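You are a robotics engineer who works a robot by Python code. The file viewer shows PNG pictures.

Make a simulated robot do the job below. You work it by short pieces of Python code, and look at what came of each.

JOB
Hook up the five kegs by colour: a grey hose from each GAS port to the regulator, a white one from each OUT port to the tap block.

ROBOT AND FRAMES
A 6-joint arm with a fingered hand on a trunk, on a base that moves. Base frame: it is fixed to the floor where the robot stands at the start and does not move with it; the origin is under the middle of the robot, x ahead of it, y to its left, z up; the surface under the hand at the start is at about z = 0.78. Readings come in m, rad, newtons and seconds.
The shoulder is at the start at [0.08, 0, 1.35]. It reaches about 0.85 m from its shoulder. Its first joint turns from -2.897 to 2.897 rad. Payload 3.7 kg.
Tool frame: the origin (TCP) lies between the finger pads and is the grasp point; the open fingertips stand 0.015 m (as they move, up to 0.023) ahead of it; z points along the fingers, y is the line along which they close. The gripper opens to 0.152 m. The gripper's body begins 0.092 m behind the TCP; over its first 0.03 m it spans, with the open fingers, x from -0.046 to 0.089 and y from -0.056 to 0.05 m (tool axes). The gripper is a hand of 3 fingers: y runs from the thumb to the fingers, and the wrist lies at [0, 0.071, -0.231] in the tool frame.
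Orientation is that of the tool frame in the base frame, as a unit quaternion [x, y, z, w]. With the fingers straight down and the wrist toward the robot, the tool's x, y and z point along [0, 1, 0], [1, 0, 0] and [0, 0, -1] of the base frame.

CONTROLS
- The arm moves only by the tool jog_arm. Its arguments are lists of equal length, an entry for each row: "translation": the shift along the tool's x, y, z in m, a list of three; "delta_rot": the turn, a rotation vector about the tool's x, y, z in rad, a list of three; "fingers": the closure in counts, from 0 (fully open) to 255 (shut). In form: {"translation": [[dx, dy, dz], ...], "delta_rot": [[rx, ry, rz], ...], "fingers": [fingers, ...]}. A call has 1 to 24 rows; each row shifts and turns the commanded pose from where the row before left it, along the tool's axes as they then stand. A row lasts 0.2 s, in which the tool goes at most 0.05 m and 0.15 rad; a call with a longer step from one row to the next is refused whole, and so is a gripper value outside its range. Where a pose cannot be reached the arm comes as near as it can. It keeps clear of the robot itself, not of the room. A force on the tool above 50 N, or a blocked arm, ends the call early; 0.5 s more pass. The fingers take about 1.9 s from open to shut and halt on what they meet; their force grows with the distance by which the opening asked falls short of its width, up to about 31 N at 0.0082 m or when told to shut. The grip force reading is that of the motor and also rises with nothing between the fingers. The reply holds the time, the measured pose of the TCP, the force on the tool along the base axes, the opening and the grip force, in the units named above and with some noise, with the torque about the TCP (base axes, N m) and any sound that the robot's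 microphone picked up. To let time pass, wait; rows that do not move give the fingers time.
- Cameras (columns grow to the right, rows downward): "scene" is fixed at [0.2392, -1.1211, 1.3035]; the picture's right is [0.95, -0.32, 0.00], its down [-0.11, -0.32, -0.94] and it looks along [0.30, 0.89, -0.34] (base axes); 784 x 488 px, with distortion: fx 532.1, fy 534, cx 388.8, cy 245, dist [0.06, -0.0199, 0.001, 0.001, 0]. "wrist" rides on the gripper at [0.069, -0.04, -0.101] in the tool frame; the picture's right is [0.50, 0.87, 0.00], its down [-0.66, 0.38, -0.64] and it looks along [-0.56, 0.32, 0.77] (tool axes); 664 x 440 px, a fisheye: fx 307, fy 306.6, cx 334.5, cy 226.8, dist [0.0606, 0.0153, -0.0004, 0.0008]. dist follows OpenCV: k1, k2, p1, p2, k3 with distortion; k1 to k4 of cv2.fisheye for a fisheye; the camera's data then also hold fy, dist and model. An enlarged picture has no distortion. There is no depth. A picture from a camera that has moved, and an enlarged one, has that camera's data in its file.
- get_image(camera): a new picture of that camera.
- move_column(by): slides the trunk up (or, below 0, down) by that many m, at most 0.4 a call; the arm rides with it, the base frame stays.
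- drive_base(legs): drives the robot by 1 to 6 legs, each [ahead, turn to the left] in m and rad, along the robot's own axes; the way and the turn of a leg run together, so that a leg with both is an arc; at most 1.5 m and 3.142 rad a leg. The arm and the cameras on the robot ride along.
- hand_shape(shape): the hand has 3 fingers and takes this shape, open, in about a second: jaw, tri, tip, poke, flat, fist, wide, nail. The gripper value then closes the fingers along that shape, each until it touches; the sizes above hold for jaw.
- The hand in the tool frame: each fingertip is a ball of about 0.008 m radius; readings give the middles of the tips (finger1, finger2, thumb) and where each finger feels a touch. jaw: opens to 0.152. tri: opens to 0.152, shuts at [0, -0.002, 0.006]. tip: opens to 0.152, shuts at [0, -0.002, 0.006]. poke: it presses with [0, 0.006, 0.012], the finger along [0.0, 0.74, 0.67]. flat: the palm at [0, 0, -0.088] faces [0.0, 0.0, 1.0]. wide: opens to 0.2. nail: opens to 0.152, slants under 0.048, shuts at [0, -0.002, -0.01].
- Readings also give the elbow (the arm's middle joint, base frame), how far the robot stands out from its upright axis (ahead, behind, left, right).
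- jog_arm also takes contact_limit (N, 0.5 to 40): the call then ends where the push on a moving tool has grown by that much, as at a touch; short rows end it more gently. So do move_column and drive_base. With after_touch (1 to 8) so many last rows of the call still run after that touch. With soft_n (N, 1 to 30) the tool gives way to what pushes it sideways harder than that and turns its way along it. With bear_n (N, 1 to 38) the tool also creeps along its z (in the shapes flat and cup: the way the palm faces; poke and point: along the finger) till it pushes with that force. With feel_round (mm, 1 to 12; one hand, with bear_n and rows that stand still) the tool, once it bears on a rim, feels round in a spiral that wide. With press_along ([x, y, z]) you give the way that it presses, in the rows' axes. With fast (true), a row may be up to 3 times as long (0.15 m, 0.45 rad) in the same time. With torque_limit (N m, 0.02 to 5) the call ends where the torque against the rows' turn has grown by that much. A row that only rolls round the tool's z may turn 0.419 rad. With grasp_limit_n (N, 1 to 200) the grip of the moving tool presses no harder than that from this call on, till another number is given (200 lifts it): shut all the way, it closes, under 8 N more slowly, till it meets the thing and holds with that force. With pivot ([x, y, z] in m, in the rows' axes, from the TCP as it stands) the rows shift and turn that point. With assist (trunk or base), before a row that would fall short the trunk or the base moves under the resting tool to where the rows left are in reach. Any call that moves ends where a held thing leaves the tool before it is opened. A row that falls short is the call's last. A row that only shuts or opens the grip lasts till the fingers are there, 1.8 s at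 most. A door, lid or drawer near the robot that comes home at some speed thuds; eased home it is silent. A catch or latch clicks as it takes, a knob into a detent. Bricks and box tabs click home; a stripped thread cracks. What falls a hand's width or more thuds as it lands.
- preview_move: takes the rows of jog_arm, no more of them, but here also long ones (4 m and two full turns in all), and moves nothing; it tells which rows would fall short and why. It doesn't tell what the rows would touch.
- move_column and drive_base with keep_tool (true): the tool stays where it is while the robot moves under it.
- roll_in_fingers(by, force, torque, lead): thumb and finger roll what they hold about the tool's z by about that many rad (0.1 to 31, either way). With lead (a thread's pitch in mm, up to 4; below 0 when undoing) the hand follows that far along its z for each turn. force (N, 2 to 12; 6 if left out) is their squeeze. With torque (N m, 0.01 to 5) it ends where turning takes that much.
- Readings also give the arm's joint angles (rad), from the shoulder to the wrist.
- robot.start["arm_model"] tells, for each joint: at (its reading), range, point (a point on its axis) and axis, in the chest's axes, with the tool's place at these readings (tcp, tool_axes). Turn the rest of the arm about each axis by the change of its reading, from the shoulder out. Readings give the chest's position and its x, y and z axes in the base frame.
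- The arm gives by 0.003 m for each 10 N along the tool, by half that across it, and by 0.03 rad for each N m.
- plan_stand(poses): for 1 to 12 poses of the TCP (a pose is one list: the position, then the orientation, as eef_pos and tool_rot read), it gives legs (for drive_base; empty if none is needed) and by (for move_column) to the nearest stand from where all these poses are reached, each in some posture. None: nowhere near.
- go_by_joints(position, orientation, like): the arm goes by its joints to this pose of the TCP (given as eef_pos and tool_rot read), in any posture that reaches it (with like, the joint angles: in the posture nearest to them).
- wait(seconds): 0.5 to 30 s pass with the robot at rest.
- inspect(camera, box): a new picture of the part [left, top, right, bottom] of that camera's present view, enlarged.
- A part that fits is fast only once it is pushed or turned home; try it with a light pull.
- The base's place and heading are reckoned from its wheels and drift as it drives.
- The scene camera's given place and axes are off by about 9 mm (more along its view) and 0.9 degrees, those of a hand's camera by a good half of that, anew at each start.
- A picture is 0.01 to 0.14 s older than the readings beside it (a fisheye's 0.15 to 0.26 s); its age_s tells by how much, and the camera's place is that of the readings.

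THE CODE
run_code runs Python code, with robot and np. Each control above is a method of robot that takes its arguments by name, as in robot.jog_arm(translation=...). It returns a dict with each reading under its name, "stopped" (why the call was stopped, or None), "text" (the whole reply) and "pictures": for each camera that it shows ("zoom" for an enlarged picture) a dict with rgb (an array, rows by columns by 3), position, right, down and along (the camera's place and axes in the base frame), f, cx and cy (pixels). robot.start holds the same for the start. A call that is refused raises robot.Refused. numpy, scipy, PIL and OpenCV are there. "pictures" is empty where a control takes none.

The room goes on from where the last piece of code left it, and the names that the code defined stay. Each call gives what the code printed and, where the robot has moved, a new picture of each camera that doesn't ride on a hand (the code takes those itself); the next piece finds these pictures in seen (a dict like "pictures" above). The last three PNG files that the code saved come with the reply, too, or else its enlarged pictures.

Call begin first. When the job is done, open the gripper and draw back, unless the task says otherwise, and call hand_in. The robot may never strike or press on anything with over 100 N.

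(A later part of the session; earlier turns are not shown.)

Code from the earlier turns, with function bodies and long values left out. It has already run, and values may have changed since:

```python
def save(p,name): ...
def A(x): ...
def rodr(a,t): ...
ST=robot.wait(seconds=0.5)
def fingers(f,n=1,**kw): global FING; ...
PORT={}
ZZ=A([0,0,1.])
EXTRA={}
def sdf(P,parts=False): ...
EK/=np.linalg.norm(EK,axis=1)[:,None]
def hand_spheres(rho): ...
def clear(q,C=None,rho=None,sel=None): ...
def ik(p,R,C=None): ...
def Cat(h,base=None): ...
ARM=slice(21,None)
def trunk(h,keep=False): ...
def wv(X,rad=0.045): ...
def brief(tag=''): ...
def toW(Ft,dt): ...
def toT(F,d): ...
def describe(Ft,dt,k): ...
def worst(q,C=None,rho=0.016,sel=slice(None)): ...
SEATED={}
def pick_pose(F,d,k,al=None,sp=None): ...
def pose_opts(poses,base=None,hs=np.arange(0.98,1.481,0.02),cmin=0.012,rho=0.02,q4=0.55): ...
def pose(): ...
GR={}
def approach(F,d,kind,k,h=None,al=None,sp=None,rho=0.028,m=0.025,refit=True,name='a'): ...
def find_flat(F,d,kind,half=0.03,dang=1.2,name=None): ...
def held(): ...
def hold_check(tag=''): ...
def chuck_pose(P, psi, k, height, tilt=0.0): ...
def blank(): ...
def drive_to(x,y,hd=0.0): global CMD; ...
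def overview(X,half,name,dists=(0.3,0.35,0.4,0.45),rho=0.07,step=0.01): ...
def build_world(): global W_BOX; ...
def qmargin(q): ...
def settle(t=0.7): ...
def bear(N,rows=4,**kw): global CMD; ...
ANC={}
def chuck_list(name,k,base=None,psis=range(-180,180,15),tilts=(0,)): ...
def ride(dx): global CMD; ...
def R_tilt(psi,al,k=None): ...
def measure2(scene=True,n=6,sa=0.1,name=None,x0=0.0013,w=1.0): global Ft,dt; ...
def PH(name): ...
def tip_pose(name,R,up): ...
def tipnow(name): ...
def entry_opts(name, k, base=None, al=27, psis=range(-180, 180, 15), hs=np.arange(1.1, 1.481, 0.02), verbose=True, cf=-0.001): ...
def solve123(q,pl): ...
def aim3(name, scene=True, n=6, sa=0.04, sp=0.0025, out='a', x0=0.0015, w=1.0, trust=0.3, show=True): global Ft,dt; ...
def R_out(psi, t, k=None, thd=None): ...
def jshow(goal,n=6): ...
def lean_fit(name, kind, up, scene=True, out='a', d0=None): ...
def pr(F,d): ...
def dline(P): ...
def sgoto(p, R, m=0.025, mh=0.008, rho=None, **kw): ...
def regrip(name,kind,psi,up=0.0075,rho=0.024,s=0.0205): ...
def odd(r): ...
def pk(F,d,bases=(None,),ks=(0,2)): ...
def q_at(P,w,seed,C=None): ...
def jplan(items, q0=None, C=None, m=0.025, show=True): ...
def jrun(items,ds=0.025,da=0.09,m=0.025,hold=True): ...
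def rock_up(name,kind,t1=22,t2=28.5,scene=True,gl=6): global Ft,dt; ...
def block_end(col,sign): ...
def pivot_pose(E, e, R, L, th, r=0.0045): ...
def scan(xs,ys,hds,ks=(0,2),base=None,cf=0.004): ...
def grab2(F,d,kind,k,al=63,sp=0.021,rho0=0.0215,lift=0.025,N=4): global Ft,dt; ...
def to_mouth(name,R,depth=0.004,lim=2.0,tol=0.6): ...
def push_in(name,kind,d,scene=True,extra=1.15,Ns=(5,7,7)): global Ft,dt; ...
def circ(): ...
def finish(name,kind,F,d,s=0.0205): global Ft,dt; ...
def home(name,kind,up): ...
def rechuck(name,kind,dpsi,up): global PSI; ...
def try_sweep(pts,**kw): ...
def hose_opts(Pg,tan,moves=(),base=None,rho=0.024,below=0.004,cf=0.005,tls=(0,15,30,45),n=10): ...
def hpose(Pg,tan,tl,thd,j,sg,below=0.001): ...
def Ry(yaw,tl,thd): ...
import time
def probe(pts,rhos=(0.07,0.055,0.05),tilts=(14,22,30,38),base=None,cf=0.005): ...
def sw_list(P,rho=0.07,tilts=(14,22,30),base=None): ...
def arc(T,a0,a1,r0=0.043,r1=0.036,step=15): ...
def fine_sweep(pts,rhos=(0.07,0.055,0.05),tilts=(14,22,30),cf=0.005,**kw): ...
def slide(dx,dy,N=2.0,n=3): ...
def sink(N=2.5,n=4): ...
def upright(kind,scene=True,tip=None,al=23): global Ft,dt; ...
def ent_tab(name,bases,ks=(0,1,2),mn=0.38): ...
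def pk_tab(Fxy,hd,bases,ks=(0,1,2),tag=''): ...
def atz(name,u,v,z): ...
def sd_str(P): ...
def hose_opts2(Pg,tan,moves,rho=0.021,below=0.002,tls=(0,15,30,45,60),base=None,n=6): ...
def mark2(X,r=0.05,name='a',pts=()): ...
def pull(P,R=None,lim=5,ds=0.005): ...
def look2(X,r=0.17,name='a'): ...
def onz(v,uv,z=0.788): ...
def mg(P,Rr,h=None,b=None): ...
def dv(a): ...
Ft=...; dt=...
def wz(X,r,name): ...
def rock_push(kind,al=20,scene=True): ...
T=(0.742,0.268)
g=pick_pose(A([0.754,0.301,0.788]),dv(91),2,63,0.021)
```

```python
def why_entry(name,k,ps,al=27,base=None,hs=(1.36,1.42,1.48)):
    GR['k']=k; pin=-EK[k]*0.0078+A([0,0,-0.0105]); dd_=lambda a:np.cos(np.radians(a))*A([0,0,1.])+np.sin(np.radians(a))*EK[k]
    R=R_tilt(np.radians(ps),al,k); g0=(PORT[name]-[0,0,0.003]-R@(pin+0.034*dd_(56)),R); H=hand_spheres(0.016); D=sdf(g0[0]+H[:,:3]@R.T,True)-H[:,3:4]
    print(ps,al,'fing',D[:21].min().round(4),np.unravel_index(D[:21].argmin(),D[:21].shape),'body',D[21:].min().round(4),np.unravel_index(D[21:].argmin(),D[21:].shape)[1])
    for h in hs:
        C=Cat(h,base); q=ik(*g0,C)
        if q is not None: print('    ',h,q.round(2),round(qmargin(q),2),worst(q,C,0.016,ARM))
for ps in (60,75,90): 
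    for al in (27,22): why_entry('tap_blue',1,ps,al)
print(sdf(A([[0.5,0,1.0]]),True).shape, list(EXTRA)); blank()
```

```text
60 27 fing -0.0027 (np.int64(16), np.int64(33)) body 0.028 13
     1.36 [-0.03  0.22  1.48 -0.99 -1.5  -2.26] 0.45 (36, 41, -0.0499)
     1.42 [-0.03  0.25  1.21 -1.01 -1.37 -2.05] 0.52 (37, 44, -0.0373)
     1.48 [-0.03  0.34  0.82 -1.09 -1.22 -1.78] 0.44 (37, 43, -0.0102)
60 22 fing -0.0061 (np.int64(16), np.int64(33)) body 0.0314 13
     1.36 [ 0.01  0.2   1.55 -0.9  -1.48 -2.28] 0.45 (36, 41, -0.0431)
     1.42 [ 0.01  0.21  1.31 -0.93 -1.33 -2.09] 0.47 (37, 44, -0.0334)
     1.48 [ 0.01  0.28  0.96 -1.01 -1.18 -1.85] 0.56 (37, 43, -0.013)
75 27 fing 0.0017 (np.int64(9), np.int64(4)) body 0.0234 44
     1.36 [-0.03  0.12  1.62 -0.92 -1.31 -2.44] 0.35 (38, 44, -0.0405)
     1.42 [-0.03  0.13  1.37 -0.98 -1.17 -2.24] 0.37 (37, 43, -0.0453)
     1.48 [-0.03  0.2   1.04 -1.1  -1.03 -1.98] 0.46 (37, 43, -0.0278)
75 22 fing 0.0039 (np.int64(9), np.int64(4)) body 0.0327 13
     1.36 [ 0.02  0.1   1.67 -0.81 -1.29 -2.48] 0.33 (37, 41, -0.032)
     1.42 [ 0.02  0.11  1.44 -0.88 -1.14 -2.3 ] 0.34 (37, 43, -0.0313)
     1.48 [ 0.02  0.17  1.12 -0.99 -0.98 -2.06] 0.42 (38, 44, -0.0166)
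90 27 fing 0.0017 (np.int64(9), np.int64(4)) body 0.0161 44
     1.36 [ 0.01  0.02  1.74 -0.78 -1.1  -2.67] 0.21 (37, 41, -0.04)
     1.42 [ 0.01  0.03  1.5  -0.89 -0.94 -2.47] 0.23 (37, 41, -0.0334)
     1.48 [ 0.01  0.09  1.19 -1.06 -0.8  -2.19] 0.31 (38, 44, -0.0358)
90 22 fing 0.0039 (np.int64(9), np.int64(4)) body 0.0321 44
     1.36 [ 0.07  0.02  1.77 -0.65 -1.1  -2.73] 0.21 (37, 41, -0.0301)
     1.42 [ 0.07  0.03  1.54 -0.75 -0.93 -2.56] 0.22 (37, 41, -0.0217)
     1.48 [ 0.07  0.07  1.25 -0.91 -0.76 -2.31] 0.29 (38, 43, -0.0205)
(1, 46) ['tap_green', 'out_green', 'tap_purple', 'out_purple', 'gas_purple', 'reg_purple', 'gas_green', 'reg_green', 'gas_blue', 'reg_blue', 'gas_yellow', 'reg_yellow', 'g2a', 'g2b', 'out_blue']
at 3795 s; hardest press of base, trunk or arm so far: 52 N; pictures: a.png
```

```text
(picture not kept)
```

```python
t0=time.time()
for y in (-0.16,-0.08,0.08,0.15,0.22):
  for x in (0.12,0.17,0.22):
    b=(x,y,0.0); row=[]
    for k,pss in ((0,[-135,-120,105,120,135]),(1,[60,75,90,105,120,-165,-150]),(2,[-60,90,105,120])):
        o=entry_opts('tap_blue',k,b,al=24,hs=np.arange(1.28,1.481,0.04),psis=pss,verbose=False); row+=['k%d/%d(%.2f)'%(k,z[1],z[0]) for z in o if z[0]>0.25]
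    F=A([0.754,0.301,0.788]); pkk=[k for k in (0,1,2) if pose_opts([(g:=pick_pose(F,dv(91),k,63,0.021)),(g[0]+[0,0,0.05],g[1])],b,np.arange(1.12,1.481,0.04))]
    print(b[:2],'pick',pkk,' '.join(row))
print(time.time()-t0); blank()
```

```text
(0.12, -0.16) pick [] k0/-135(0.30) k0/-120(0.26) k1/120(0.37) k1/-165(0.48) k1/-150(0.53) k2/-60(0.46) k2/90(0.41) k2/105(0.53) k2/120(0.53)
(0.17, -0.16) pick [] k0/-135(0.27) k1/120(0.34) k1/-165(0.48) k1/-150(0.53) k2/-60(0.46) k2/90(0.47) k2/105(0.56) k2/120(0.58)
(0.22, -0.16) pick [] k1/-165(0.28) k1/-150(0.45) k2/-60(0.46) k2/90(0.47) k2/105(0.55) k2/120(0.52)
(0.12, -0.08) pick [1] k0/-120(0.47) k1/-165(0.48) k1/-150(0.49) k2/-60(0.46) k2/90(0.43) k2/105(0.52) k2/120(0.48)
(0.17, -0.08) pick [] k0/-120(0.45) k1/-165(0.48) k1/-150(0.52) k2/-60(0.46) k2/90(0.47) k2/105(0.56) k2/120(0.53)
(0.22, -0.08) pick [] k0/-120(0.27) k1/-165(0.37) k1/-150(0.51) k2/-60(0.46) k2/90(0.47) k2/105(0.49) k2/120(0.46)
(0.12, 0.08) pick [1] k0/-135(0.43) k0/-120(0.47) k1/-165(0.39) k1/-150(0.28) k2/-60(0.39) k2/90(0.29) k2/105(0.40) k2/120(0.35)
(0.17, 0.08) pick [1] k0/-135(0.43) k0/-120(0.47) k1/-165(0.36) k2/-60(0.46) k2/90(0.39) k2/105(0.40) k2/120(0.35)
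(0.22, 0.08) pick [1] k0/-135(0.41) k0/-120(0.47) k1/-165(0.35) k2/-60(0.46) k2/90(0.44) k2/105(0.46) k2/120(0.42)
(0.12, 0.15) pick [1] k0/-135(0.41) k0/-120(0.44) k1/-165(0.31)
(0.17, 0.15) pick [1] k0/-135(0.43) k0/-120(0.47) k1/-165(0.27) k2/-60(0.30) k2/90(0.26)
(0.22, 0.15) pick [1] k0/-135(0.43) k0/-120(0.47) k2/-60(0.35) k2/90(0.29)
(0.12, 0.22) pick [1] k0/-135(0.40) k0/-120(0.31)
(0.17, 0.22) pick [1] k0/-135(0.43) k0/-120(0.43)
(0.22, 0.22) pick [1] k0/-135(0.43) k0/-120(0.42)
5.54323935508728
at 3795 s; hardest press of base, trunk or arm so far: 52 N; pictures: a.png
```

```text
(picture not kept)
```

```python
for y in (-0.14,-0.11,-0.08,-0.04):
  for x in (0.06,0.10,0.14,0.18,0.24):
    b=(x,y,0.0); row=[]
    o=entry_opts('tap_blue',1,b,al=22,hs=np.arange(1.28,1.481,0.02),psis=[70,80,90,100,110,120,125],verbose=False); row+=['%d(%.2f,%.2f)'%(z[1],z[0],z[2]) for z in o]
    pkk=[]
    for f,hd in (((0.754,0.301),91),((0.71,0.295),102),((0.80,0.295),78)):
        F=A([*f,0.788]); oo=pose_opts([(g:=pick_pose(F,dv(hd),1,63,0.021)),(g[0]+[0,0,0.05],g[1])],b,np.arange(1.12,1.481,0.02)); pkk.append(max(oo)[:2] if oo else None)
    print(b[:2],'pick',pkk,' '.join(row))
blank()
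```

```text
(0.06, -0.14) pick [None, None, None] 120(0.24,1.46)
(0.1, -0.14) pick [None, None, None] 120(0.34,1.48)
(0.14, -0.14) pick [None, None, None] 120(0.32,1.48)
(0.18, -0.14) pick [None, None, None] 120(0.32,1.48)
(0.24, -0.14) pick [None, None, None] 
(0.06, -0.11) pick [None, None, None] 120(0.20,1.46)
(0.1, -0.11) pick [None, None, None] 120(0.23,1.48)
(0.14, -0.11) pick [None, None, None] 120(0.20,1.48)
(0.18, -0.11) pick [None, None, None] 120(0.20,1.48)
(0.24, -0.11) pick [None, (0.165, 1.38), None] 
(0.06, -0.08) pick [None, None, None] 
(0.1, -0.08) pick [None, (0.291, 1.18), None] 
(0.14, -0.08) pick [None, (0.328, 1.26), None] 
(0.18, -0.08) pick [None, (0.215, 1.34), None] 
(0.24, -0.08) pick [None, (0.276, 1.4), None] 
(0.06, -0.04) pick [None, (0.35, 1.12), None] 
(0.1, -0.04) pick [(0.366, 1.12), (0.469, 1.22), None] 
(0.14, -0.04) pick [(0.43, 1.22), (0.473, 1.28), (0.391, 1.12)] 
(0.18, -0.04) pick [(0.397, 1.28), (0.451, 1.34), (0.417, 1.24)] 
(0.24, -0.04) pick [(0.374, 1.38), (0.448, 1.4), (0.342, 1.34)]
at 3795 s; hardest press of base, trunk or arm so far: 52 N; pictures: a.png
```

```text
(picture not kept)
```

```python
sv_=dict(EXTRA)
for k in ('g2a','g2b'): del EXTRA[k]
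EXTRA['gas_yellow']=(PORT['gas_yellow']+[0,0,0.006],PORT['gas_yellow']+[0,0,0.034],0.008); build_world()
for b in [None,(0.16,0,0),(0.24,0,0),(0.24,-0.04,0),(0.18,-0.04,0),(0.24,0.06,0)]:
    print(b)
    for ps,al in ((65,22),(80,22),(100,22),(120,22)):
        GR['k']=1; pin=-EK[1]*0.0078+A([0,0,-0.0105]); R=R_tilt(np.radians(ps),al,1); g0=(PORT['tap_blue']-[0,0,0.006]-R@(pin+0.034*(np.cos(np.radians(40))*ZZ+np.sin(np.radians(40))*EK[1])),R)
        C=Cat(1.48,b); q=ik(*g0,C); print('   ',ps,None if q is None else (q.round(2),round(qmargin(q),2),worst(q,C,0.016,ARM)))
EXTRA.clear(); EXTRA.update(sv_); build_world()
for b in [(0.22,0.08,0),(0.22,0.13,0)]:
    print(b); scan([0.72,0.76,0.80],[0.30,0.34],[70,80,90,100],ks=(0,2),base=b)
blank()
```

```text
None
    65 (array([-0.01,  0.25,  1.01, -1.01, -1.14, -1.91]), np.float64(0.53), (23, 13, 0.0304))
    80 (array([ 0.01,  0.14,  1.17, -0.98, -0.93, -2.12]), np.float64(0.37), (37, 41, 0.0231))
    100 (array([ 0.08,  0.02,  1.32, -0.79, -0.63, -2.53]), np.float64(0.21), (38, 41, 0.0119))
    120 (array([ 0.22, -0.06,  1.4 , -0.12, -0.41,  2.87]), np.float64(0.07), (39, 8, 0.0164))
(0.16, 0, 0)
    65 (array([-0.  ,  0.5 ,  0.59, -1.08, -1.05, -1.74]), np.float64(0.21), (23, 13, 0.0304))
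    80 (array([ 0.01,  0.33,  0.89, -1.04, -0.89, -2.03]), np.float64(0.51), (37, 41, 0.0325))
    100 (array([ 0.08,  0.19,  1.1 , -0.85, -0.61, -2.45]), np.float64(0.44), (38, 41, 0.0144))
    120 (array([ 0.19,  0.1 ,  1.22, -0.2 , -0.39,  2.97]), np.float64(-0.03), (39, 8, 0.0164))
(0.24, 0, 0)
    65 (array([-0.  ,  0.15,  1.15, -0.99, -1.16, -1.95]), np.float64(0.4), (23, 13, 0.0304))
    80 (array([ 0.02,  0.05,  1.29, -0.96, -0.95, -2.15]), np.float64(0.25), (37, 41, 0.0206))
    100 (array([ 0.1 , -0.07,  1.41, -0.77, -0.63, -2.55]), np.float64(0.1), (38, 41, 0.0112))
    120 (array([ 0.26, -0.13,  1.48, -0.06, -0.41,  2.8 ]), np.float64(0.01), (39, 8, 0.0164))
(0.24, -0.04, 0)
    65 (array([-0.12,  0.16,  1.14, -0.98, -1.25, -1.87]), np.float64(0.41), (23, 13, 0.0304))
    80 (array([-0.12,  0.05,  1.28, -0.98, -1.05, -2.06]), np.float64(0.26), (37, 41, 0.024))
    100 (array([-0.05, -0.07,  1.42, -0.87, -0.74, -2.39]), np.float64(0.09), (38, 41, 0.0149))
    120 (array([ 0.09, -0.15,  1.5 , -0.38, -0.44, -3.09]), np.float64(-0.14), (39, 8, 0.0164))
(0.18, -0.04, 0)
    65 (array([-0.11,  0.4 ,  0.77, -1.03, -1.17, -1.77]), np.float64(0.39), (23, 13, 0.0304))
    80 (array([-0.1 ,  0.26,  1.  , -1.01, -1.  , -2.  ]), np.float64(0.53), (37, 41, 0.0306))
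    100 (array([-0.04,  0.12,  1.2 , -0.89, -0.71, -2.36]), np.float64(0.35), (38, 41, 0.0161))
    120 (array([ 0.07,  0.02,  1.31, -0.42, -0.44, -3.04]), np.float64(-0.1), (39, 8, 0.0164))
(0.24, 0.06, 0)
    65 (array([ 0.18,  0.17,  1.13, -0.99, -1.01, -2.05]), np.float64(0.41), (23, 13, 0.0304))
    80 (array([ 0.22,  0.07,  1.26, -0.91, -0.79, -2.3 ]), np.float64(0.28), (37, 41, 0.021))
    100 (array([ 0.32, -0.03,  1.37, -0.55, -0.49, -2.87]), np.float64(0.07), (38, 41, 0.0083))
    120 (array([ 0.48, -0.07,  1.42,  0.37, -0.44,  2.27]), np.float64(0.09), (38, 41, 0.0145))
(0.22, 0.08, 0)
0.72 0.3 70/k2(17) 80/k2(16) 90/k2(13) 100/k2(16)
0.72 0.34 70/k2(19) 80/k2(25) 90/k2(33) 100/k2(33)
0.76 0.3 70/k2(44) 80/k2(43)
0.76 0.34 70/k2(37) 80/k2(36) 90/k2(36) 100/k2(36)
0.8 0.3 70/k2(76)
0.8 0.34 70/k2(40) 80/k2(39) 90/k2(39) 100/k2(39)
(0.22, 0.13, 0)
0.72 0.3 70/k2(17) 80/k2(16) 90/k2(13) 100/k2(16)
0.72 0.34 70/k2(19) 80/k2(25) 90/k2(33) 100/k2(33)
0.76 0.3 70/k2(44) 80/k2(43)
0.76 0.34 70/k2(37) 80/k2(36) 90/k2(36) 100/k2(36)
0.8 0.3 70/k2(76)
0.8 0.34 70/k2(40) 80/k2(39) 90/k2(39) 100/k2(39)
at 3795 s; hardest press of base, trunk or arm so far: 52 N; pictures: a.png
```

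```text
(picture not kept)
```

```python
for b in [(0.235,0.05,0),(0.235,0.07,0),(0.235,0.09,0)]:
    print(b); entry_opts('tap_blue',2,b,al=24,hs=np.arange(1.36,1.481,0.02),psis=[90,100,110])
    for ps,tl in ((90,0),(97,0),(97,8)):
      for h in (1.44,1.46,1.48):
        c=chuck_pose(PORT['tap_blue'],np.radians(ps),2,0.022,tl); C=Cat(h,b); q=ik(*c,C)
        if q is not None: print('     ',ps,tl,h,q[2].round(2),round(qmargin(q),2),worst(q,C,0.02,ARM),worst(q,C,0.016,slice(0,21)))
    pk((0.722,0.299),97,bases=(b,),ks=(2,)); pk((0.735,0.30),95,bases=(b,),ks=(2,))
blank()
```

```text
(0.235, 0.05, 0)
   2 (0.407, 90, 1.48, 0.003, 0.009, [0.44, 0.28, 1.13, 0.25, -1.53, 1.1], (1.44, 1.48))
   2 (0.439, 100, 1.48, 0.003, 0.009, [0.45, 0.27, 1.14, 0.23, -1.57, 0.93], (1.44, 1.48))
   2 (0.411, 110, 1.48, 0.003, 0.009, [0.45, 0.26, 1.15, 0.19, -1.61, 0.76], (1.46, 1.48))
      90 0 1.44 1.04 0.09 (25, 13, 0.0145) (4, 13, 0.0137)
      90 0 1.46 0.92 0.18 (25, 13, 0.0145) (4, 13, 0.0137)
      90 0 1.48 0.76 0.27 (25, 13, 0.0146) (4, 13, 0.0137)
      97 0 1.44 1.0 0.05 (25, 13, 0.0236) (4, 13, 0.0103)
      97 0 1.46 0.87 0.14 (25, 13, 0.0236) (4, 13, 0.0103)
      97 0 1.48 0.7 0.25 (25, 13, 0.0236) (4, 13, 0.0103)
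      97 8 1.44 1.16 0.09 (25, 13, 0.0318) (4, 13, 0.0111)
      97 8 1.46 1.06 0.17 (25, 13, 0.0318) (4, 13, 0.0111)
      97 8 1.48 0.93 0.26 (25, 13, 0.0318) (4, 13, 0.0111)
[0.722 0.299] 97 (0.235, 0.05, 0) k 2 none
[0.735 0.3  ] 95 (0.235, 0.05, 0) k 2 none
(0.235, 0.07, 0)
   2 (0.408, 90, 1.48, 0.003, 0.009, [0.49, 0.31, 1.08, 0.25, -1.52, 1.05], (1.44, 1.48))
   2 (0.436, 100, 1.48, 0.003, 0.009, [0.49, 0.3, 1.09, 0.22, -1.57, 0.88], (1.44, 1.48))
   2 (0.398, 110, 1.48, 0.003, 0.009, [0.5, 0.3, 1.1, 0.18, -1.6, 0.71], (1.46, 1.48))
      90 0 1.44 0.96 0.1 (25, 13, 0.0145) (4, 13, 0.0137)
      90 0 1.46 0.82 0.19 (25, 13, 0.0145) (4, 13, 0.0137)
      90 0 1.48 0.64 0.26 (25, 13, 0.0146) (4, 13, 0.0137)
      97 0 1.44 0.91 0.07 (25, 13, 0.0236) (4, 13, 0.0103)
      97 0 1.46 0.76 0.16 (25, 13, 0.0236) (4, 13, 0.0103)
      97 0 1.48 0.55 0.17 (25, 13, 0.0236) (4, 13, 0.0103)
      97 8 1.44 1.1 0.1 (25, 13, 0.0318) (4, 13, 0.0111)
      97 8 1.46 0.99 0.18 (25, 13, 0.0318) (4, 13, 0.0111)
      97 8 1.48 0.85 0.27 (25, 13, 0.0318) (4, 13, 0.0111)
[0.722 0.299] 97 (0.235, 0.07, 0) k 2 (0.393, 1.34, 0.37, 0.016) (1.32, 1.36) fing 0.016 [-0.12, 0.46, 0.89, 1.18, -1.49, 1.37]
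[0.735 0.3  ] 95 (0.235, 0.07, 0) k 2 none
(0.235, 0.09, 0)
   2 (0.413, 90, 1.48, 0.003, 0.009, [0.53, 0.35, 1.02, 0.24, -1.51, 1.01], (1.44, 1.48))
   2 (0.434, 100, 1.48, 0.003, 0.009, [0.54, 0.34, 1.03, 0.21, -1.56, 0.84], (1.44, 1.48))
   2 (0.396, 110, 1.48, 0.003, 0.009, [0.54, 0.33, 1.04, 0.17, -1.59, 0.67], (1.46, 1.48))
      90 0 1.44 0.86 0.12 (25, 13, 0.0145) (4, 13, 0.0137)
      90 0 1.46 0.7 0.22 (25, 13, 0.0145) (4, 13, 0.0137)
      90 0 1.48 0.43 0.05 (25, 13, 0.0146) (4, 13, 0.0137)
      97 0 1.44 0.81 0.09 (25, 13, 0.0236) (4, 13, 0.0103)
      97 0 1.46 0.63 0.2 (25, 13, 0.0236) (4, 13, 0.0103)
      97 8 1.44 1.03 0.11 (25, 13, 0.0318) (4, 13, 0.0111)
      97 8 1.46 0.9 0.2 (25, 13, 0.0318) (4, 13, 0.0111)
      97 8 1.48 0.75 0.3 (25, 13, 0.0318) (4, 13, 0.0112)
[0.722 0.299] 97 (0.235, 0.09, 0) k 2 (0.393, 1.34, 0.32, 0.016) (1.26, 1.36) fing 0.016 [-0.08, 0.45, 0.91, 1.17, -1.53, 1.36]
[0.735 0.3  ] 95 (0.235, 0.09, 0) k 2 none
at 3795 s; hardest press of base, trunk or arm so far: 52 N; pictures: a.png
```

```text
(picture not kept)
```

```python
ride(-0.09); drive_to(0.13,0.075); ride(0.105)
fine_sweep([(0.776,0.279),(0.75,0.279),(0.733,0.277)])
overview((0.73,0.28),0.08,'a')
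```

```text
ride clearance 0.08366050755477714
None {} [ 0.1182  0.0048 -0.0046]
drive: arm clearance 0.121 leg dist 0.527 column u 0.198
None {}
register 5  shift mm [-0.6 -4.1  0.4] rot -0.0123 resid max 0.31
register 5  shift mm [ 0.1 -0.   0.3] rot -0.0003 resid max 0.29
base [ 0.1341  0.0736 -0.0082]
ride clearance 0.08418157724836292
None {} [ 0.2377  0.0685 -0.0122]
sweep 0.54 1.4 0 -60 14
in F [-0.5, -0.1, 0.2] open 0.1218 grip 0.0 rho [70.6 70.1 69.8] tz [6.4 6.4 6.1] h [10.2 35.8 36.1] touch []
swept F [0.3, -0.5, -0.3] open 0.122 grip 0.2 rho [70.6 70.1 69.8] tz [6.4 6.4 6.1] h [ 9.5 34.9 35.3] touch []
at 3835 s; hardest press of base, trunk or arm so far: 52 N; pictures: scene, a.png
```

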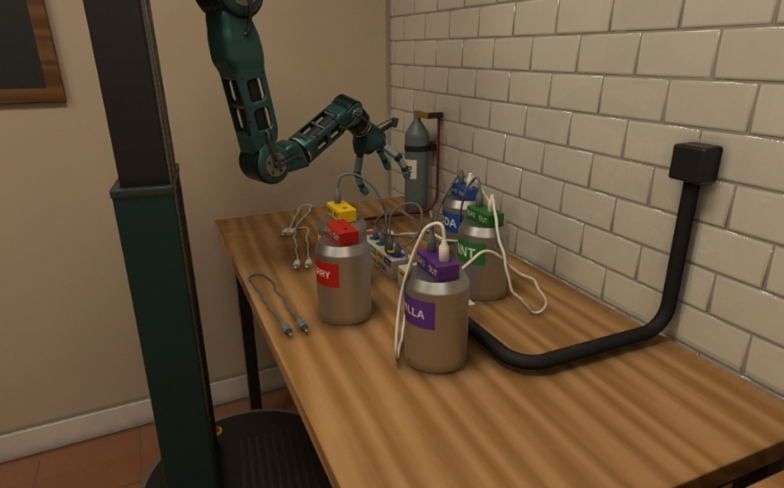

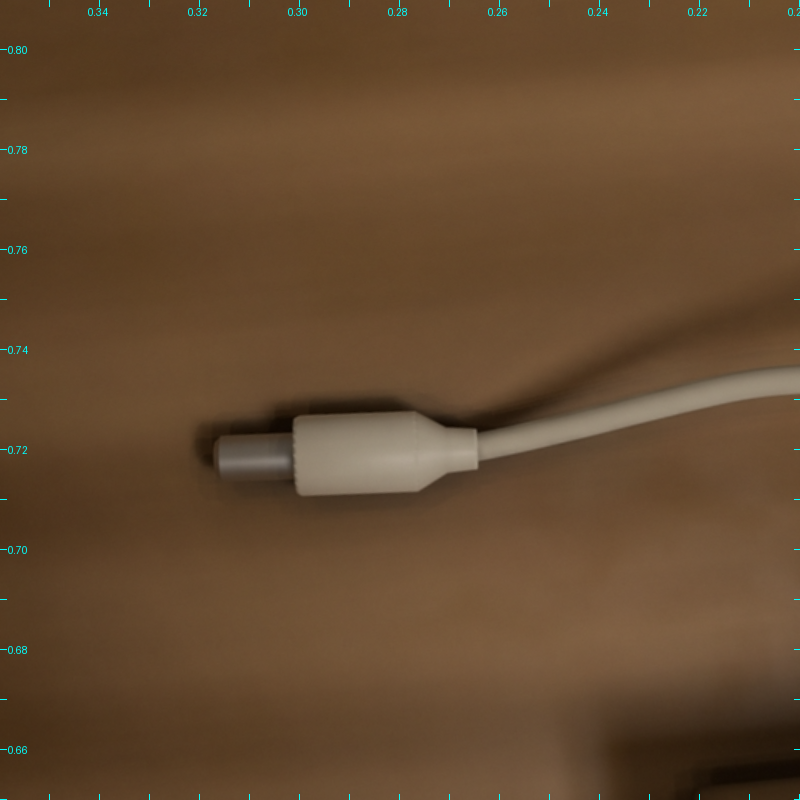

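```python
F,d=find_flat(A([0.719,0.301,0.788]),dv(92),'w',half=0.008,dang=0.2); pk(F,d,ks=(2,))
F,d=approach(F,d,'w',2,al=63,sp=0.021,name=None,m=0.015)
ok=grab2(F,d,'w',2); print(ok)
if ok:
    measure2(scene=True,sa=0.05,name='a')
    NAME='tap_blue'; PSI=np.radians(97); Rv=R_tilt(PSI,25); R=pose()[1]
    for P,Rr in [((0.72,0.27,0.97),R_out(95,15,2)),((0.72,0.2,1.05),R_out(95,0,2)),((0.70,0.08,1.08),R_tilt(PSI,15)),((0.68,-0.04,1.05),Rv),((0.66,-0.12,1.0),Rv),(tip_pose(NAME,Rv,0.05)[0],Rv)]:
        q=ik(A(P),Rr,Cat(1.48)); print(P,mg(P,Rr,1.48),None if q is None else (q.round(2),worst(q,Cat(1.48),0.016)))
```

```text
found 0.84 [0.719  0.3008 0.788 ] [-0.0259  0.9997  0.    ] [(182, 198, 198)]
[0.719 0.301] 91 None k 2 (0.426, 1.36, 0.41, 0.021) (1.32, 1.38) fing 0.013 [-0.14, 0.4, 0.92, 1.2, -1.38, 1.38]
trunk 1.36 [(0.426, 1.36, 0.41, 0.021)]
plug [0.7171 0.3007 0.788 ] [-0.0161  0.9999  0.    ] [(117, 138, 197)] moved [-0.0019 -0.0001  0.    ]
STOP: stopped in row 17: the force on the tool changed by as much as was asked; the commanded po
down F [0.38, 0.01, 1.11] open 0.027 grip 0.2 rho [21.8 22.5 20.6] tz [ -9.8 -10.2 -10.1] h [ 7.3  7.8 22.3] touch [[19, 17, -2], [-19, 17, -4], None]
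   off along -0.1 lat -1.5 z -2.8
near F [0.06, -0.15, 3.32] open 0.0232 grip 0.0 rho [19.3 19.9 20.4] tz [-10.  -10.1  -9.5] h [ 9.2  9.  22.4] touch [[16, 16, -3], [-17, 15, -3], None]
shut F [-0.04, 0.44, 4.04] open 0.0172 grip 5.9 rho [16.5 16.1 16.8] tz [ -9.4 -10.2 -11.3] h [ 9.1  9.9 22.1] touch [[7, 8, -10], [-7, 8, -10], [1, -12, -5]]
lift F [0.2, -0.11, -0.3] open 0.0154 grip 11.2 rho [15.8 15.5 16.1] tz [-11.  -10.8  -9.7] h [32.1 32.  42.1] touch [[7, 8, -10], [-7, 8, -10], [2, -11, -3]]
True
  fit 138 tip [ -0.5 -21.2   9.9] [-0.0029 -0.8215  0.5702] [(111, 118, 193), (27, 41, 95)] [[-0.4, -0.2]]
  fit 134 tip [ -0.8 -21.1  10.1] [-0.0113 -0.8174  0.576 ] [(105, 120, 193), (30, 47, 96)] [[-0.6, -0.1]]
alpha 55.2 side -0.2  sp 20.5  axis offset from pinch (u,v,z) mm [-0.2 -0.6  0.2]
(0.72, 0.27, 0.97) (0.37, 1.7) (array([-0.19,  0.36,  1.34,  0.95, -1.57,  1.73]), (35, 43, 0.0923))
(0.72, 0.2, 1.05) (0.02, 2.0) (array([-0.16,  0.41,  1.69,  0.75, -1.92,  1.97]), (34, 43, 0.095))
(0.7, 0.08, 1.08) (-0.3, 1.8) (array([-0.02,  0.38,  1.9 ,  0.57, -2.25,  1.83]), (34, 43, 0.0833))
(0.68, -0.04, 1.05) (-0.31, 1.4) (array([ 0.2 ,  0.29,  1.91,  0.32, -2.26,  1.44]), (34, 43, 0.076))
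(0.66, -0.12, 1.0) (-0.19, 1.1) (array([ 0.42,  0.25,  1.76,  0.26, -2.14,  1.15]), (4, 37, 0.057))
[ 0.66   -0.1409  0.8987] (0.17, 1.0) (array([ 0.47,  0.24,  1.39,  0.22, -1.77,  1.  ]), (4, 13, 0.0211))
at 3856 s; hardest press of base, trunk or arm so far: 52 N; pictures: scene, a.png
```

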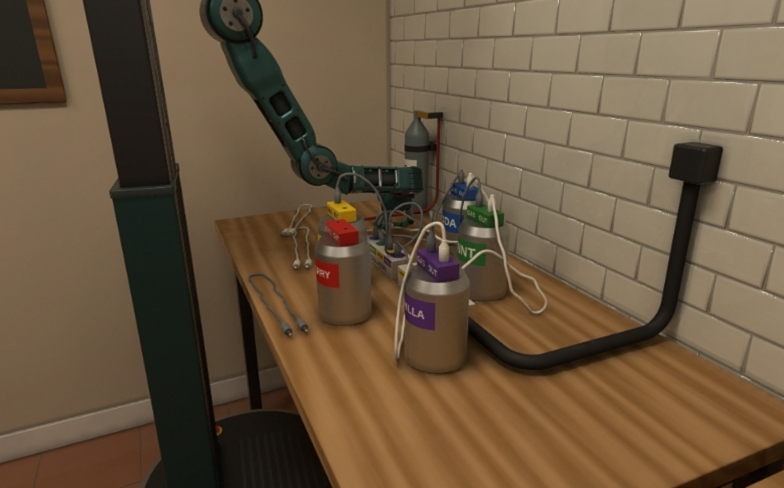

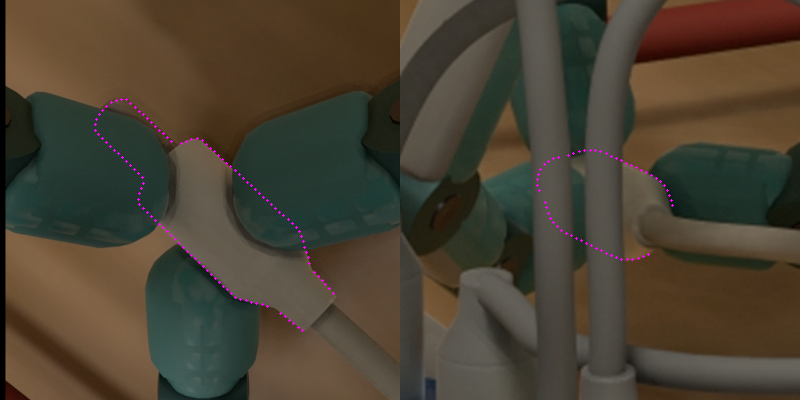

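```python
def tx(Rr,a): return rodr(A([0,1.,0]),-np.radians(a))@Rr
path=[((0.72,0.27,0.97),R_out(95,15,2)),((0.73,0.19,1.02),tx(R_out(95,0,2),12)),((0.725,0.08,1.03),tx(R_tilt(PSI,12),28)),((0.70,-0.03,1.02),tx(R_tilt(PSI,20),28)),((0.675,-0.12,0.98),tx(Rv,18)),((0.662,-0.138,0.925),tx(Rv,4)),(tip_pose(NAME,Rv,0.045)[0],Rv)]
okk=True
for P,Rr in path:
    q=ik(A(P),Rr,Cat(1.48)); print(P,q.round(2),round(qmargin(q),2),worst(q,Cat(1.48),0.016)); okk&=qmargin(q)>0.03 and clear(q,Cat(1.48),0.016)>0.012
if okk:
    trunk(1.48); hold_check()
    for i,(P,Rr) in enumerate(path):
        sgoto(A(P),Rr,m=0.012,ds=0.015,da=0.07); hold_check()
        if i==3: brief(); look2(A([0.72,-0.03,0.95]),0.15,'b')
    settle(0.5); brief(); look2(A([0.69,-0.12,0.92]),0.13,'a')
else: blank()
```

```text
(0.72, 0.27, 0.97) [-0.19  0.36  1.34  0.95 -1.57  1.73] 0.37 (35, 43, 0.0923)
(0.73, 0.19, 1.02) [-0.15  0.26  1.77  0.68 -1.74  1.77] 0.2 (34, 41, 0.0921)
(0.725, 0.08, 1.03) [ 0.02  0.05  2.05  0.5  -1.68  1.46] 0.26 (11, 44, 0.0722)
(0.7, -0.03, 1.02) [ 0.3  -0.01  2.07  0.47 -1.73  1.21] 0.17 (22, 44, 0.0628)
(0.675, -0.12, 0.98) [ 0.5   0.08  1.87  0.37 -1.81  1.01] 0.14 (4, 37, 0.0589)
(0.662, -0.138, 0.925) [ 0.48  0.2   1.55  0.25 -1.83  1.  ] 0.12 (2, 13, 0.0367)
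[ 0.66   -0.1409  0.8937] [ 0.47  0.25  1.36  0.22 -1.76  0.99] 0.19 (4, 13, 0.0177)
 F [-0.2, 0.5, 0.3] open 0.0162 grip 8.0 rho [15.8 15.5 16. ] tz [-11.  -10.8 -11.9] h [258.2 245.7 244.1] touch [[7, 8, -9], [-7, 8, -10], [1, -11, -4]]
 F [0.25, -0.12, -0.12] open 0.0167 grip 7.0 rho [15.6 15.5 16. ] tz [-10.8 -10.8 -11.9] h [127.9 128.  118.8] touch [[7, 7, -9], [-7, 7, -11], [0, -11, -4]]
at 3870 s; hardest press of base, trunk or arm so far: 52 N; pictures: scene, b.png, a.png
```

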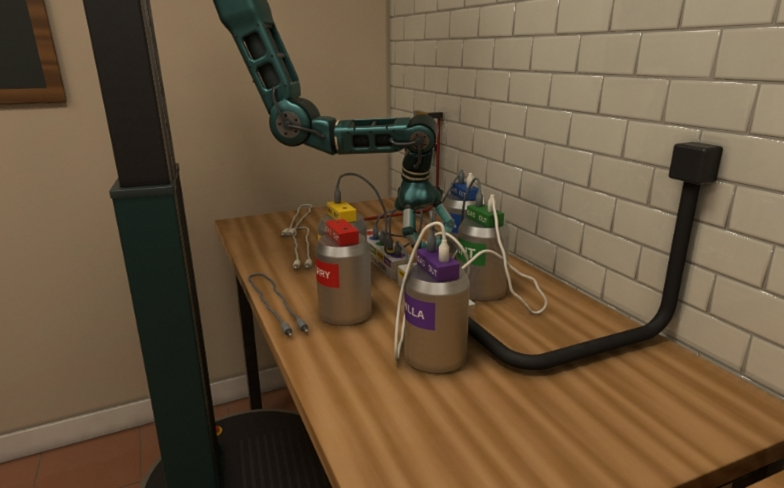

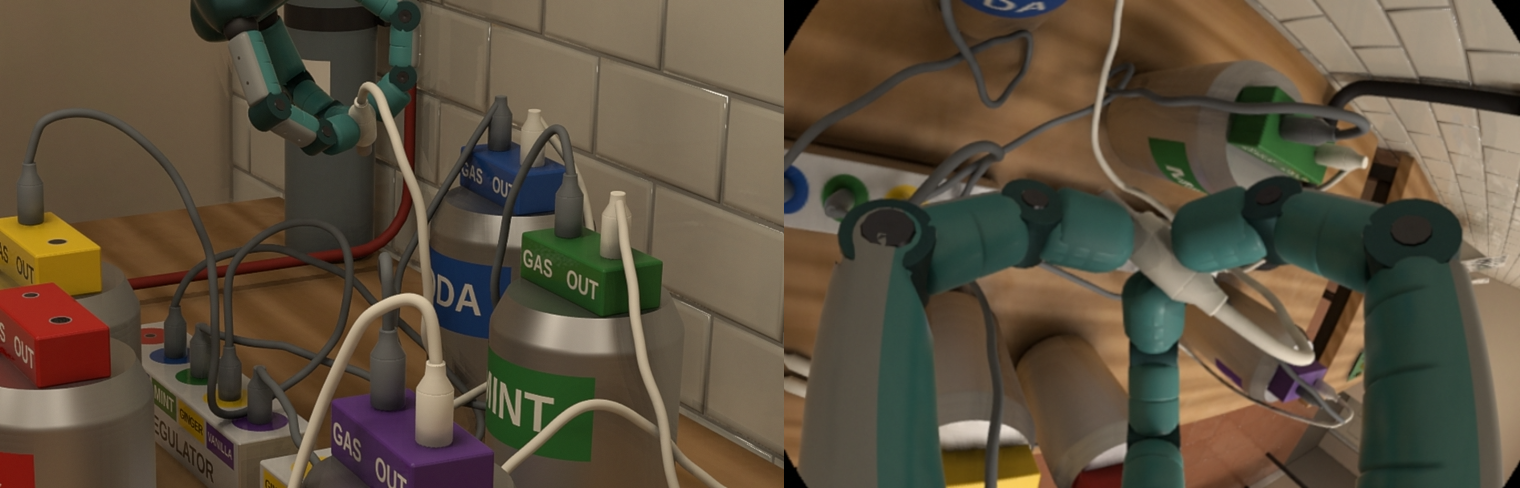

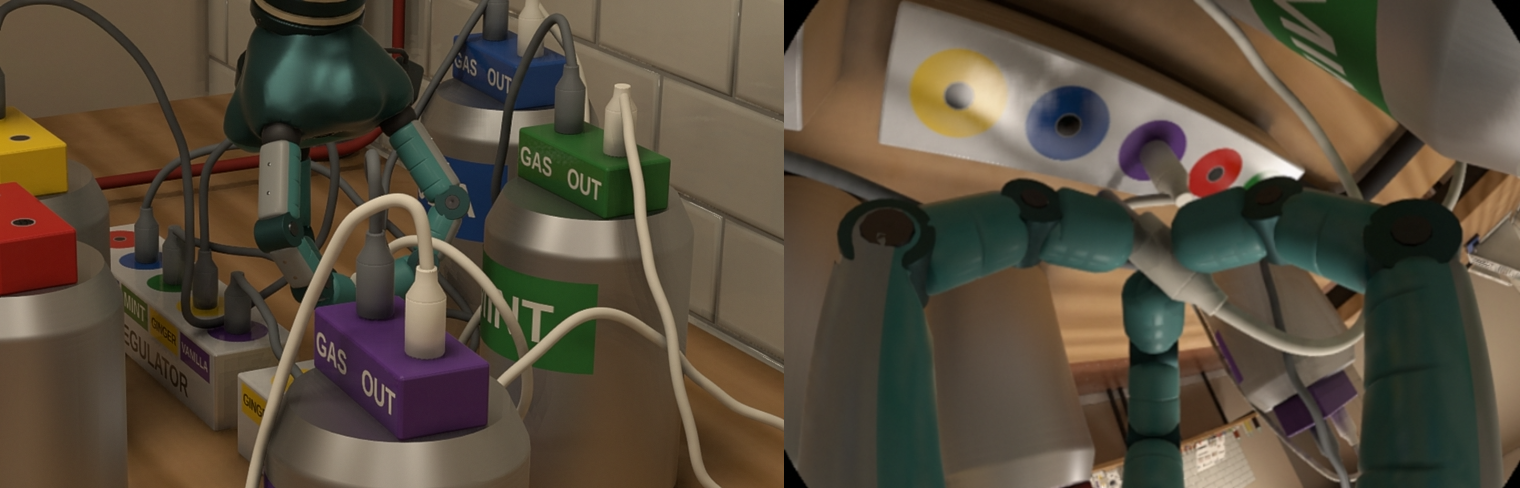

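```python
e=aim3(NAME,scene=False,x0=0.0005,w=1.0,sa=0.06,out='b'); h1=ANC[NAME,'w'].copy()
sgoto(*tip_pose(NAME,Rv,0.012),m=0.012,mh=0.002,ds=0.008)
e=aim3(NAME,scene=False,x0=0.0005,w=1.0,sa=0.04,out='c')
to_mouth(NAME,Rv); e=sink(); brief()
save(wv(PORT[NAME]+[0,0,0.008],0.025),'a.png')
```

```text
alpha 59.3 side 1.3  sp 20.4  axis offset from pinch (u,v,z) mm [-0.3  0.3  0.5]
   [(95, 118, 194)] [] fresh  hole [0.7 2.8 0. ] tip-hole [-0.4 -1.5 47.2] tilt 34.4
alpha 57.6 side 0.2  sp 19.5  axis offset from pinch (u,v,z) mm [-0.3  0.1  0.5]
   [(107, 113, 194)] [] fresh  hole [-0.   2.3  0. ] tip-hole [-0.5 -0.6 12.7] tilt 32.7
above [-0.2  0.5  3.7] 0
STOP: stopped in row 8: the force on the tool changed by as much as was asked; the commanded pos
mouth [-0.4  0.6 -0.7]
 F [0.37, 0.86, 0.38] open 0.0149 grip 9.7 rho [15.1 15.5 14.7] tz [-10.2 -10.  -11.2] h [79.1 79.3 70.6] touch [[7, 8, -9], [-7, 8, -9], [-1, -10, -4]]
sink [-0.4  0.4 -1.3] [0.76, 1.98, 1.7]
 F [0.76, 1.98, 1.7] open 0.0148 grip 11.0 rho [15.1 15.5 14.7] tz [-10.2 -10.  -11.2] h [78.5 78.7 70. ] touch [[7, 8, -9], [-6, 8, -9], [0, -10, -4]]
at 3878 s; hardest press of base, trunk or arm so far: 52 N; pictures: scene, b.png, c.png, a.png
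```

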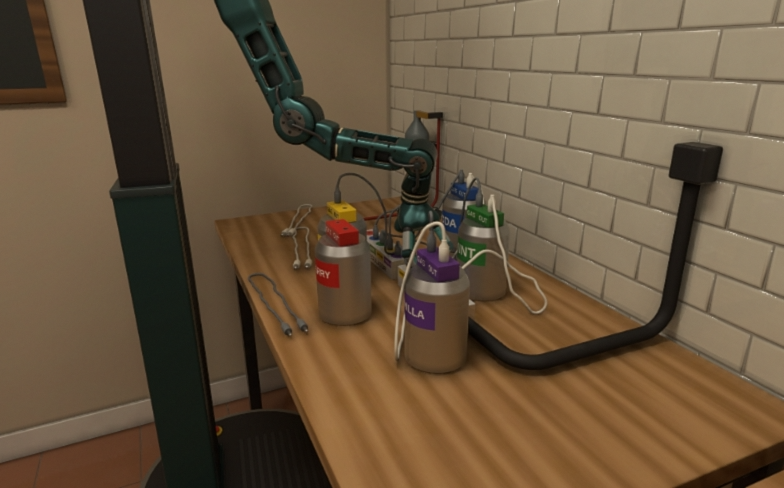

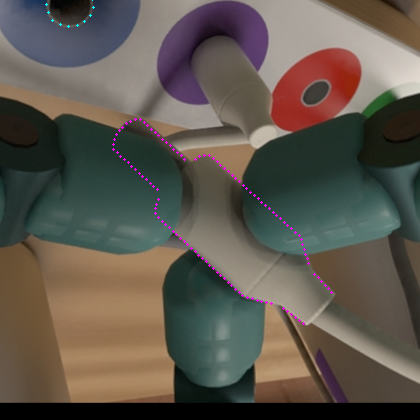

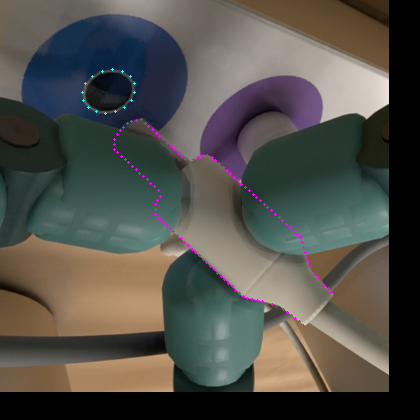

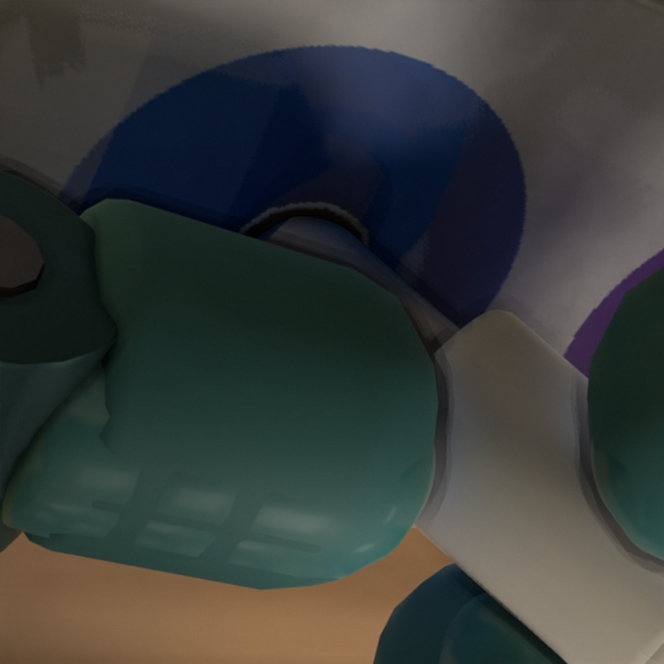

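```python
slide(0.3,1.0); e=sink(); brief()
if e[2]<-1.5: F,d,dep=rock_push('w',al=21,scene=False)
else: save(wv(PORT[NAME]+[0,0,0.008],0.025),'a.png')
```

```text
slid [-0.3  1.5 -3.7] [0.19, 1.15, 1.61]
sink [-0.3  1.5 -3.7] [0.33, 0.95, 1.95]
 F [0.33, 0.95, 1.95] open 0.0149 grip 11.0 rho [15.1 15.5 14.7] tz [-10.2 -10.  -11.2] h [76.2 76.4 67.7] touch [[7, 8, -8], [-7, 9, -9], [-1, -10, -4]]
end q [ 0.46  0.26  1.19  0.27 -1.64  0.97] 0.31
stopped in row 13: the held thing left the tool; the commanded pose is now the measured one {'stopped in row 13': 'the held thing left the tool; the commanded pose is now the measured one'}
rocked F [0.2, -0.3, 1.0] open 0.0125 grip 8.2 rho [15.1 15.5 10.8] tz [-10.2 -10.  -12. ] h [78.7 79.  73.3] touch [[7, 7, -8], [-7, 7, -8], None]
lean fit: face [ 0.1 -2.5 13.7] d [ 0.005  0.148 -0.989] tilt 8.5 depth 1.7 [(33, 42, 179)]
alpha 31.1 side 1.4  sp 14.9  axis offset from pinch (u,v,z) mm [ 1.9  0.3 -1.2]
depth 1.8
at 3885 s; hardest press of base, trunk or arm so far: 52 N; pictures: scene, a.png, b.png
```

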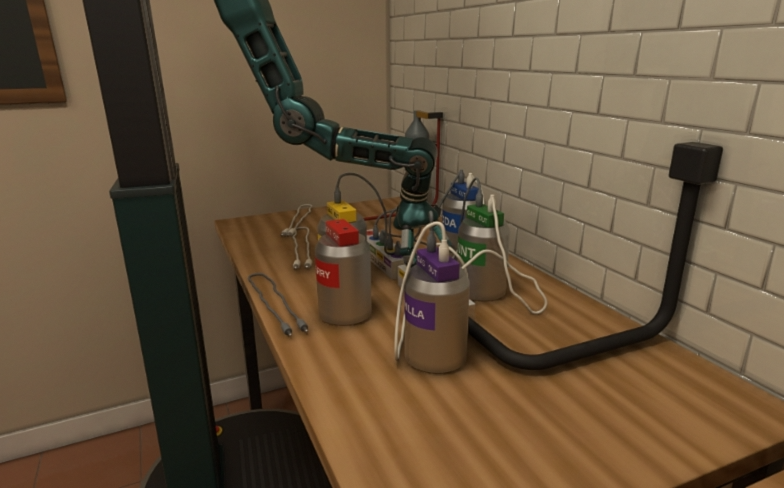

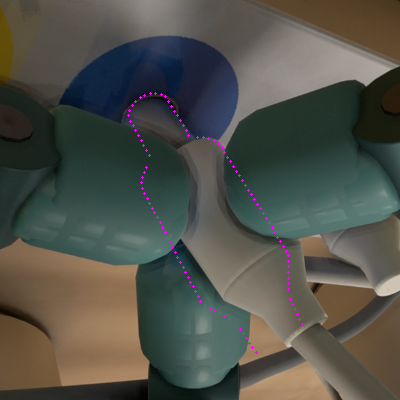

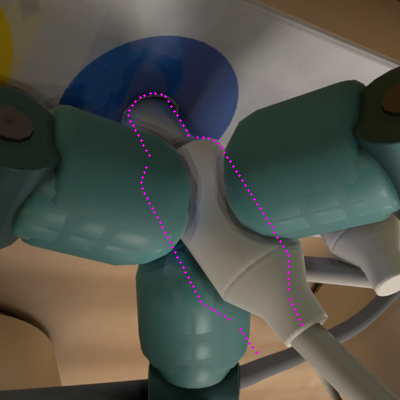

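```python
import inspect
print(NAME,PSI,SEATED)
blank()
```

```text
tap_blue 1.6929693744344996 {'tap_green': True, 'out_green': True, 'tap_purple': True, 'out_purple': True, 'gas_purple': True, 'reg_purple': True, 'gas_green': True, 'reg_green': True, 'gas_blue': True, 'reg_blue': True, 'gas_yellow': True, 'reg_yellow': True, 'out_blue': True}
at 3885 s; hardest press of base, trunk or arm so far: 52 N; pictures: a.png
```

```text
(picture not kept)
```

```python
brief(); print(held())
d0=A([0.0,np.sin(np.radians(15)),-np.cos(np.radians(15))])
F,d=lean_fit(NAME,'w',0.0125,scene=False,d0=d0)
print(toW(Ft,dt), PH(NAME))
```

```text
 F [0.2, -0.3, 1.0] open 0.0125 grip 8.2 rho [15.1 15.5 10.8] tz [-10.2 -10.  -12. ] h [78.7 79.  73.3] touch [[7, 7, -8], [-7, 7, -8], None]
True
lean fit: face [ 0.2 -3.7 13.3] d [-0.037  0.26  -0.965] tilt 15.2 depth 1.7 [(94, 105, 185)]
(array([ 0.6577, -0.1262,  0.8444]), array([ 0.0055,  0.1481, -0.989 ])) [ 0.6576 -0.1237  0.8307]
at 3887 s; hardest press of base, trunk or arm so far: 52 N; pictures: a.png
```

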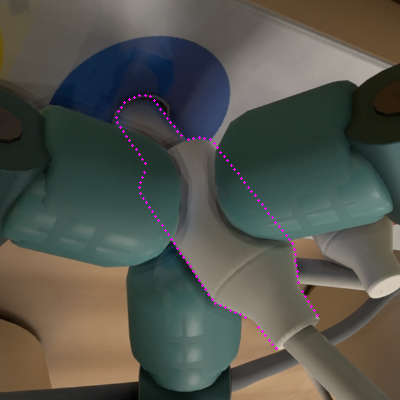

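```python
Ft,dt=toT(F,d); describe(Ft,dt,GR['k'])
fingers(255,2,grasp_limit_n=8); bear(2.5,4); brief(); print(tipnow(NAME))
F,d=upright('w',tip=PH(NAME)+A([0,0.0005,-0.0025]),al=21,scene=False); print(held(), ST['joint_angles'] if 'joint_angles' in ST else None)
```

```text
alpha 37.8 side -0.2  sp 15.1  axis offset from pinch (u,v,z) mm [-0.7  0.7  0.5]
 F [-0.08, -1.88, 1.63] open 0.0125 grip 8.2 rho [15.1 15.5 10.8] tz [-10.2 -10.  -12. ] h [78.3 78.5 73. ] touch [[7, 8, -9], [-6, 7, -9], None]
[-0.2073 -0.0681 -2.0602]
end q [ 0.46  0.26  1.18  0.27 -1.63  0.97] 0.32
None {}
rocked F [-0.4, -3.1, 4.1] open 0.0125 grip 8.2 rho [15.1 15.5 10.8] tz [-10.2 -10.  -12. ] h [80.8 80.9 75.8] touch [[8, 9, -6], [-8, 8, -7], None]
lean fit: face [-0.2 -0.4 14.3] d [-0.018  0.041 -0.999] tilt 2.5 depth 1.2 [(71, 77, 171)]
alpha 23.6 side -0.8  sp 15.9  axis offset from pinch (u,v,z) mm [ 0.6 -1.9 -0.3]
True None
at 3895 s; hardest press of base, trunk or arm so far: 52 N; pictures: scene, a.png
```

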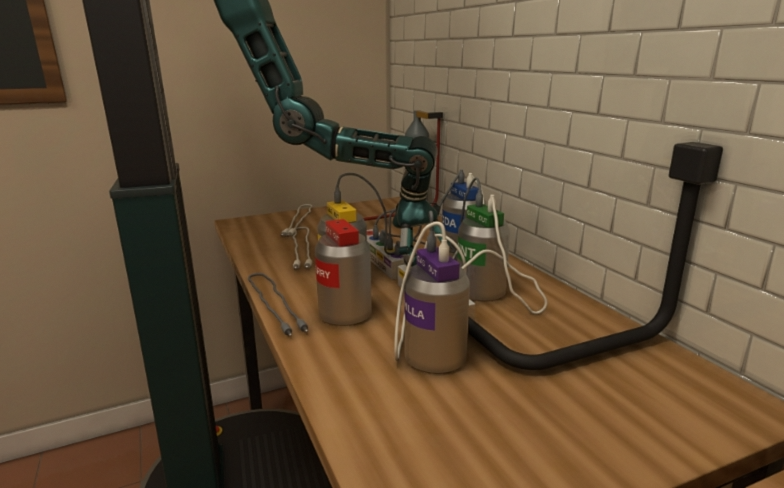

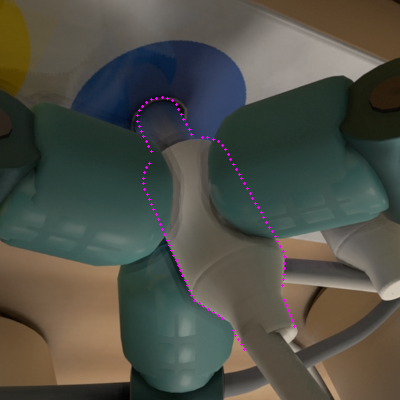

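```python
F,d=push_in(NAME,'w',d,scene=False); print(held())
```

```text
turned [-1.4  0.4 -0.6]
 F [0.33, -2.28, 2.95] open 0.0093 grip 12.0 rho [15.9 14.9  7.6] tz [ -8.7  -8.8 -13.7] h [80.6 80.  78.5] touch [[7, 8, -6], [-6, 8, -6], [2, -1, -7]]
5 [-1.7  1.2 -4.9] [0.86, -1.58, 2.56]
7 [-2.2 -0.3 -7.7] [0.48, -1.38, 3.69]
7 [ -1.7  -0.9 -10.9] [0.21, -1.78, 4.62]
 F [0.21, -1.78, 4.62] open 0.0089 grip 11.9 rho [15.9 14.9  7.6] tz [ -8.7  -8.8 -13.7] h [70.3 69.6 68.2] touch [[7, 7, -6], [-6, 8, -5], [0, -1, -7]]
lean fit: face [ 0.4 -0.6  5.8] d [ 0.01   0.035 -0.999] tilt 2.1 depth 9.7 [(57, 57, 172)]
alpha 25.7 side -0.2  sp 13.5  axis offset from pinch (u,v,z) mm [ 0.7 -0.  -0.3]
True
at 3903 s; hardest press of base, trunk or arm so far: 52 N; pictures: scene, a.png
```

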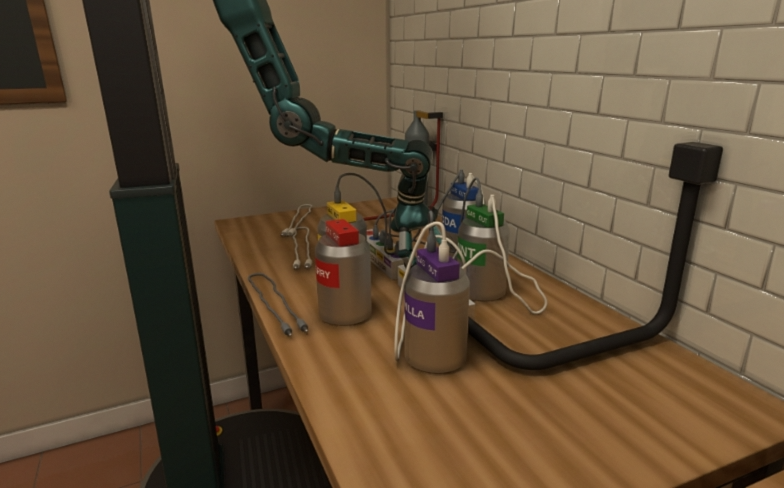

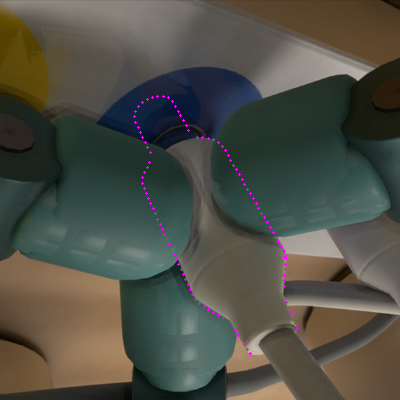

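```python
for psi in (85,90,97,105):
    c=chuck_pose(PH(NAME),np.radians(psi),2,0.006+0.0205); q=ik(*c); print(psi,q.round(2),round(qmargin(q),2),worst(q,None,0.024))
blank()
```

```text
85 [ 0.66  0.47  0.79  0.57 -1.68  0.93] 0.27 (25, 13, 0.0127)
90 [ 0.65  0.5   0.74  0.54 -1.7   0.85] 0.25 (4, 13, 0.0097)
97 [ 0.64  0.53  0.68  0.49 -1.72  0.75] 0.23 (4, 13, 0.0061)
105 [ 0.62  0.58  0.59  0.42 -1.73  0.63] 0.21 (4, 13, 0.0038)
at 3903 s; hardest press of base, trunk or arm so far: 52 N; pictures: a.png
```

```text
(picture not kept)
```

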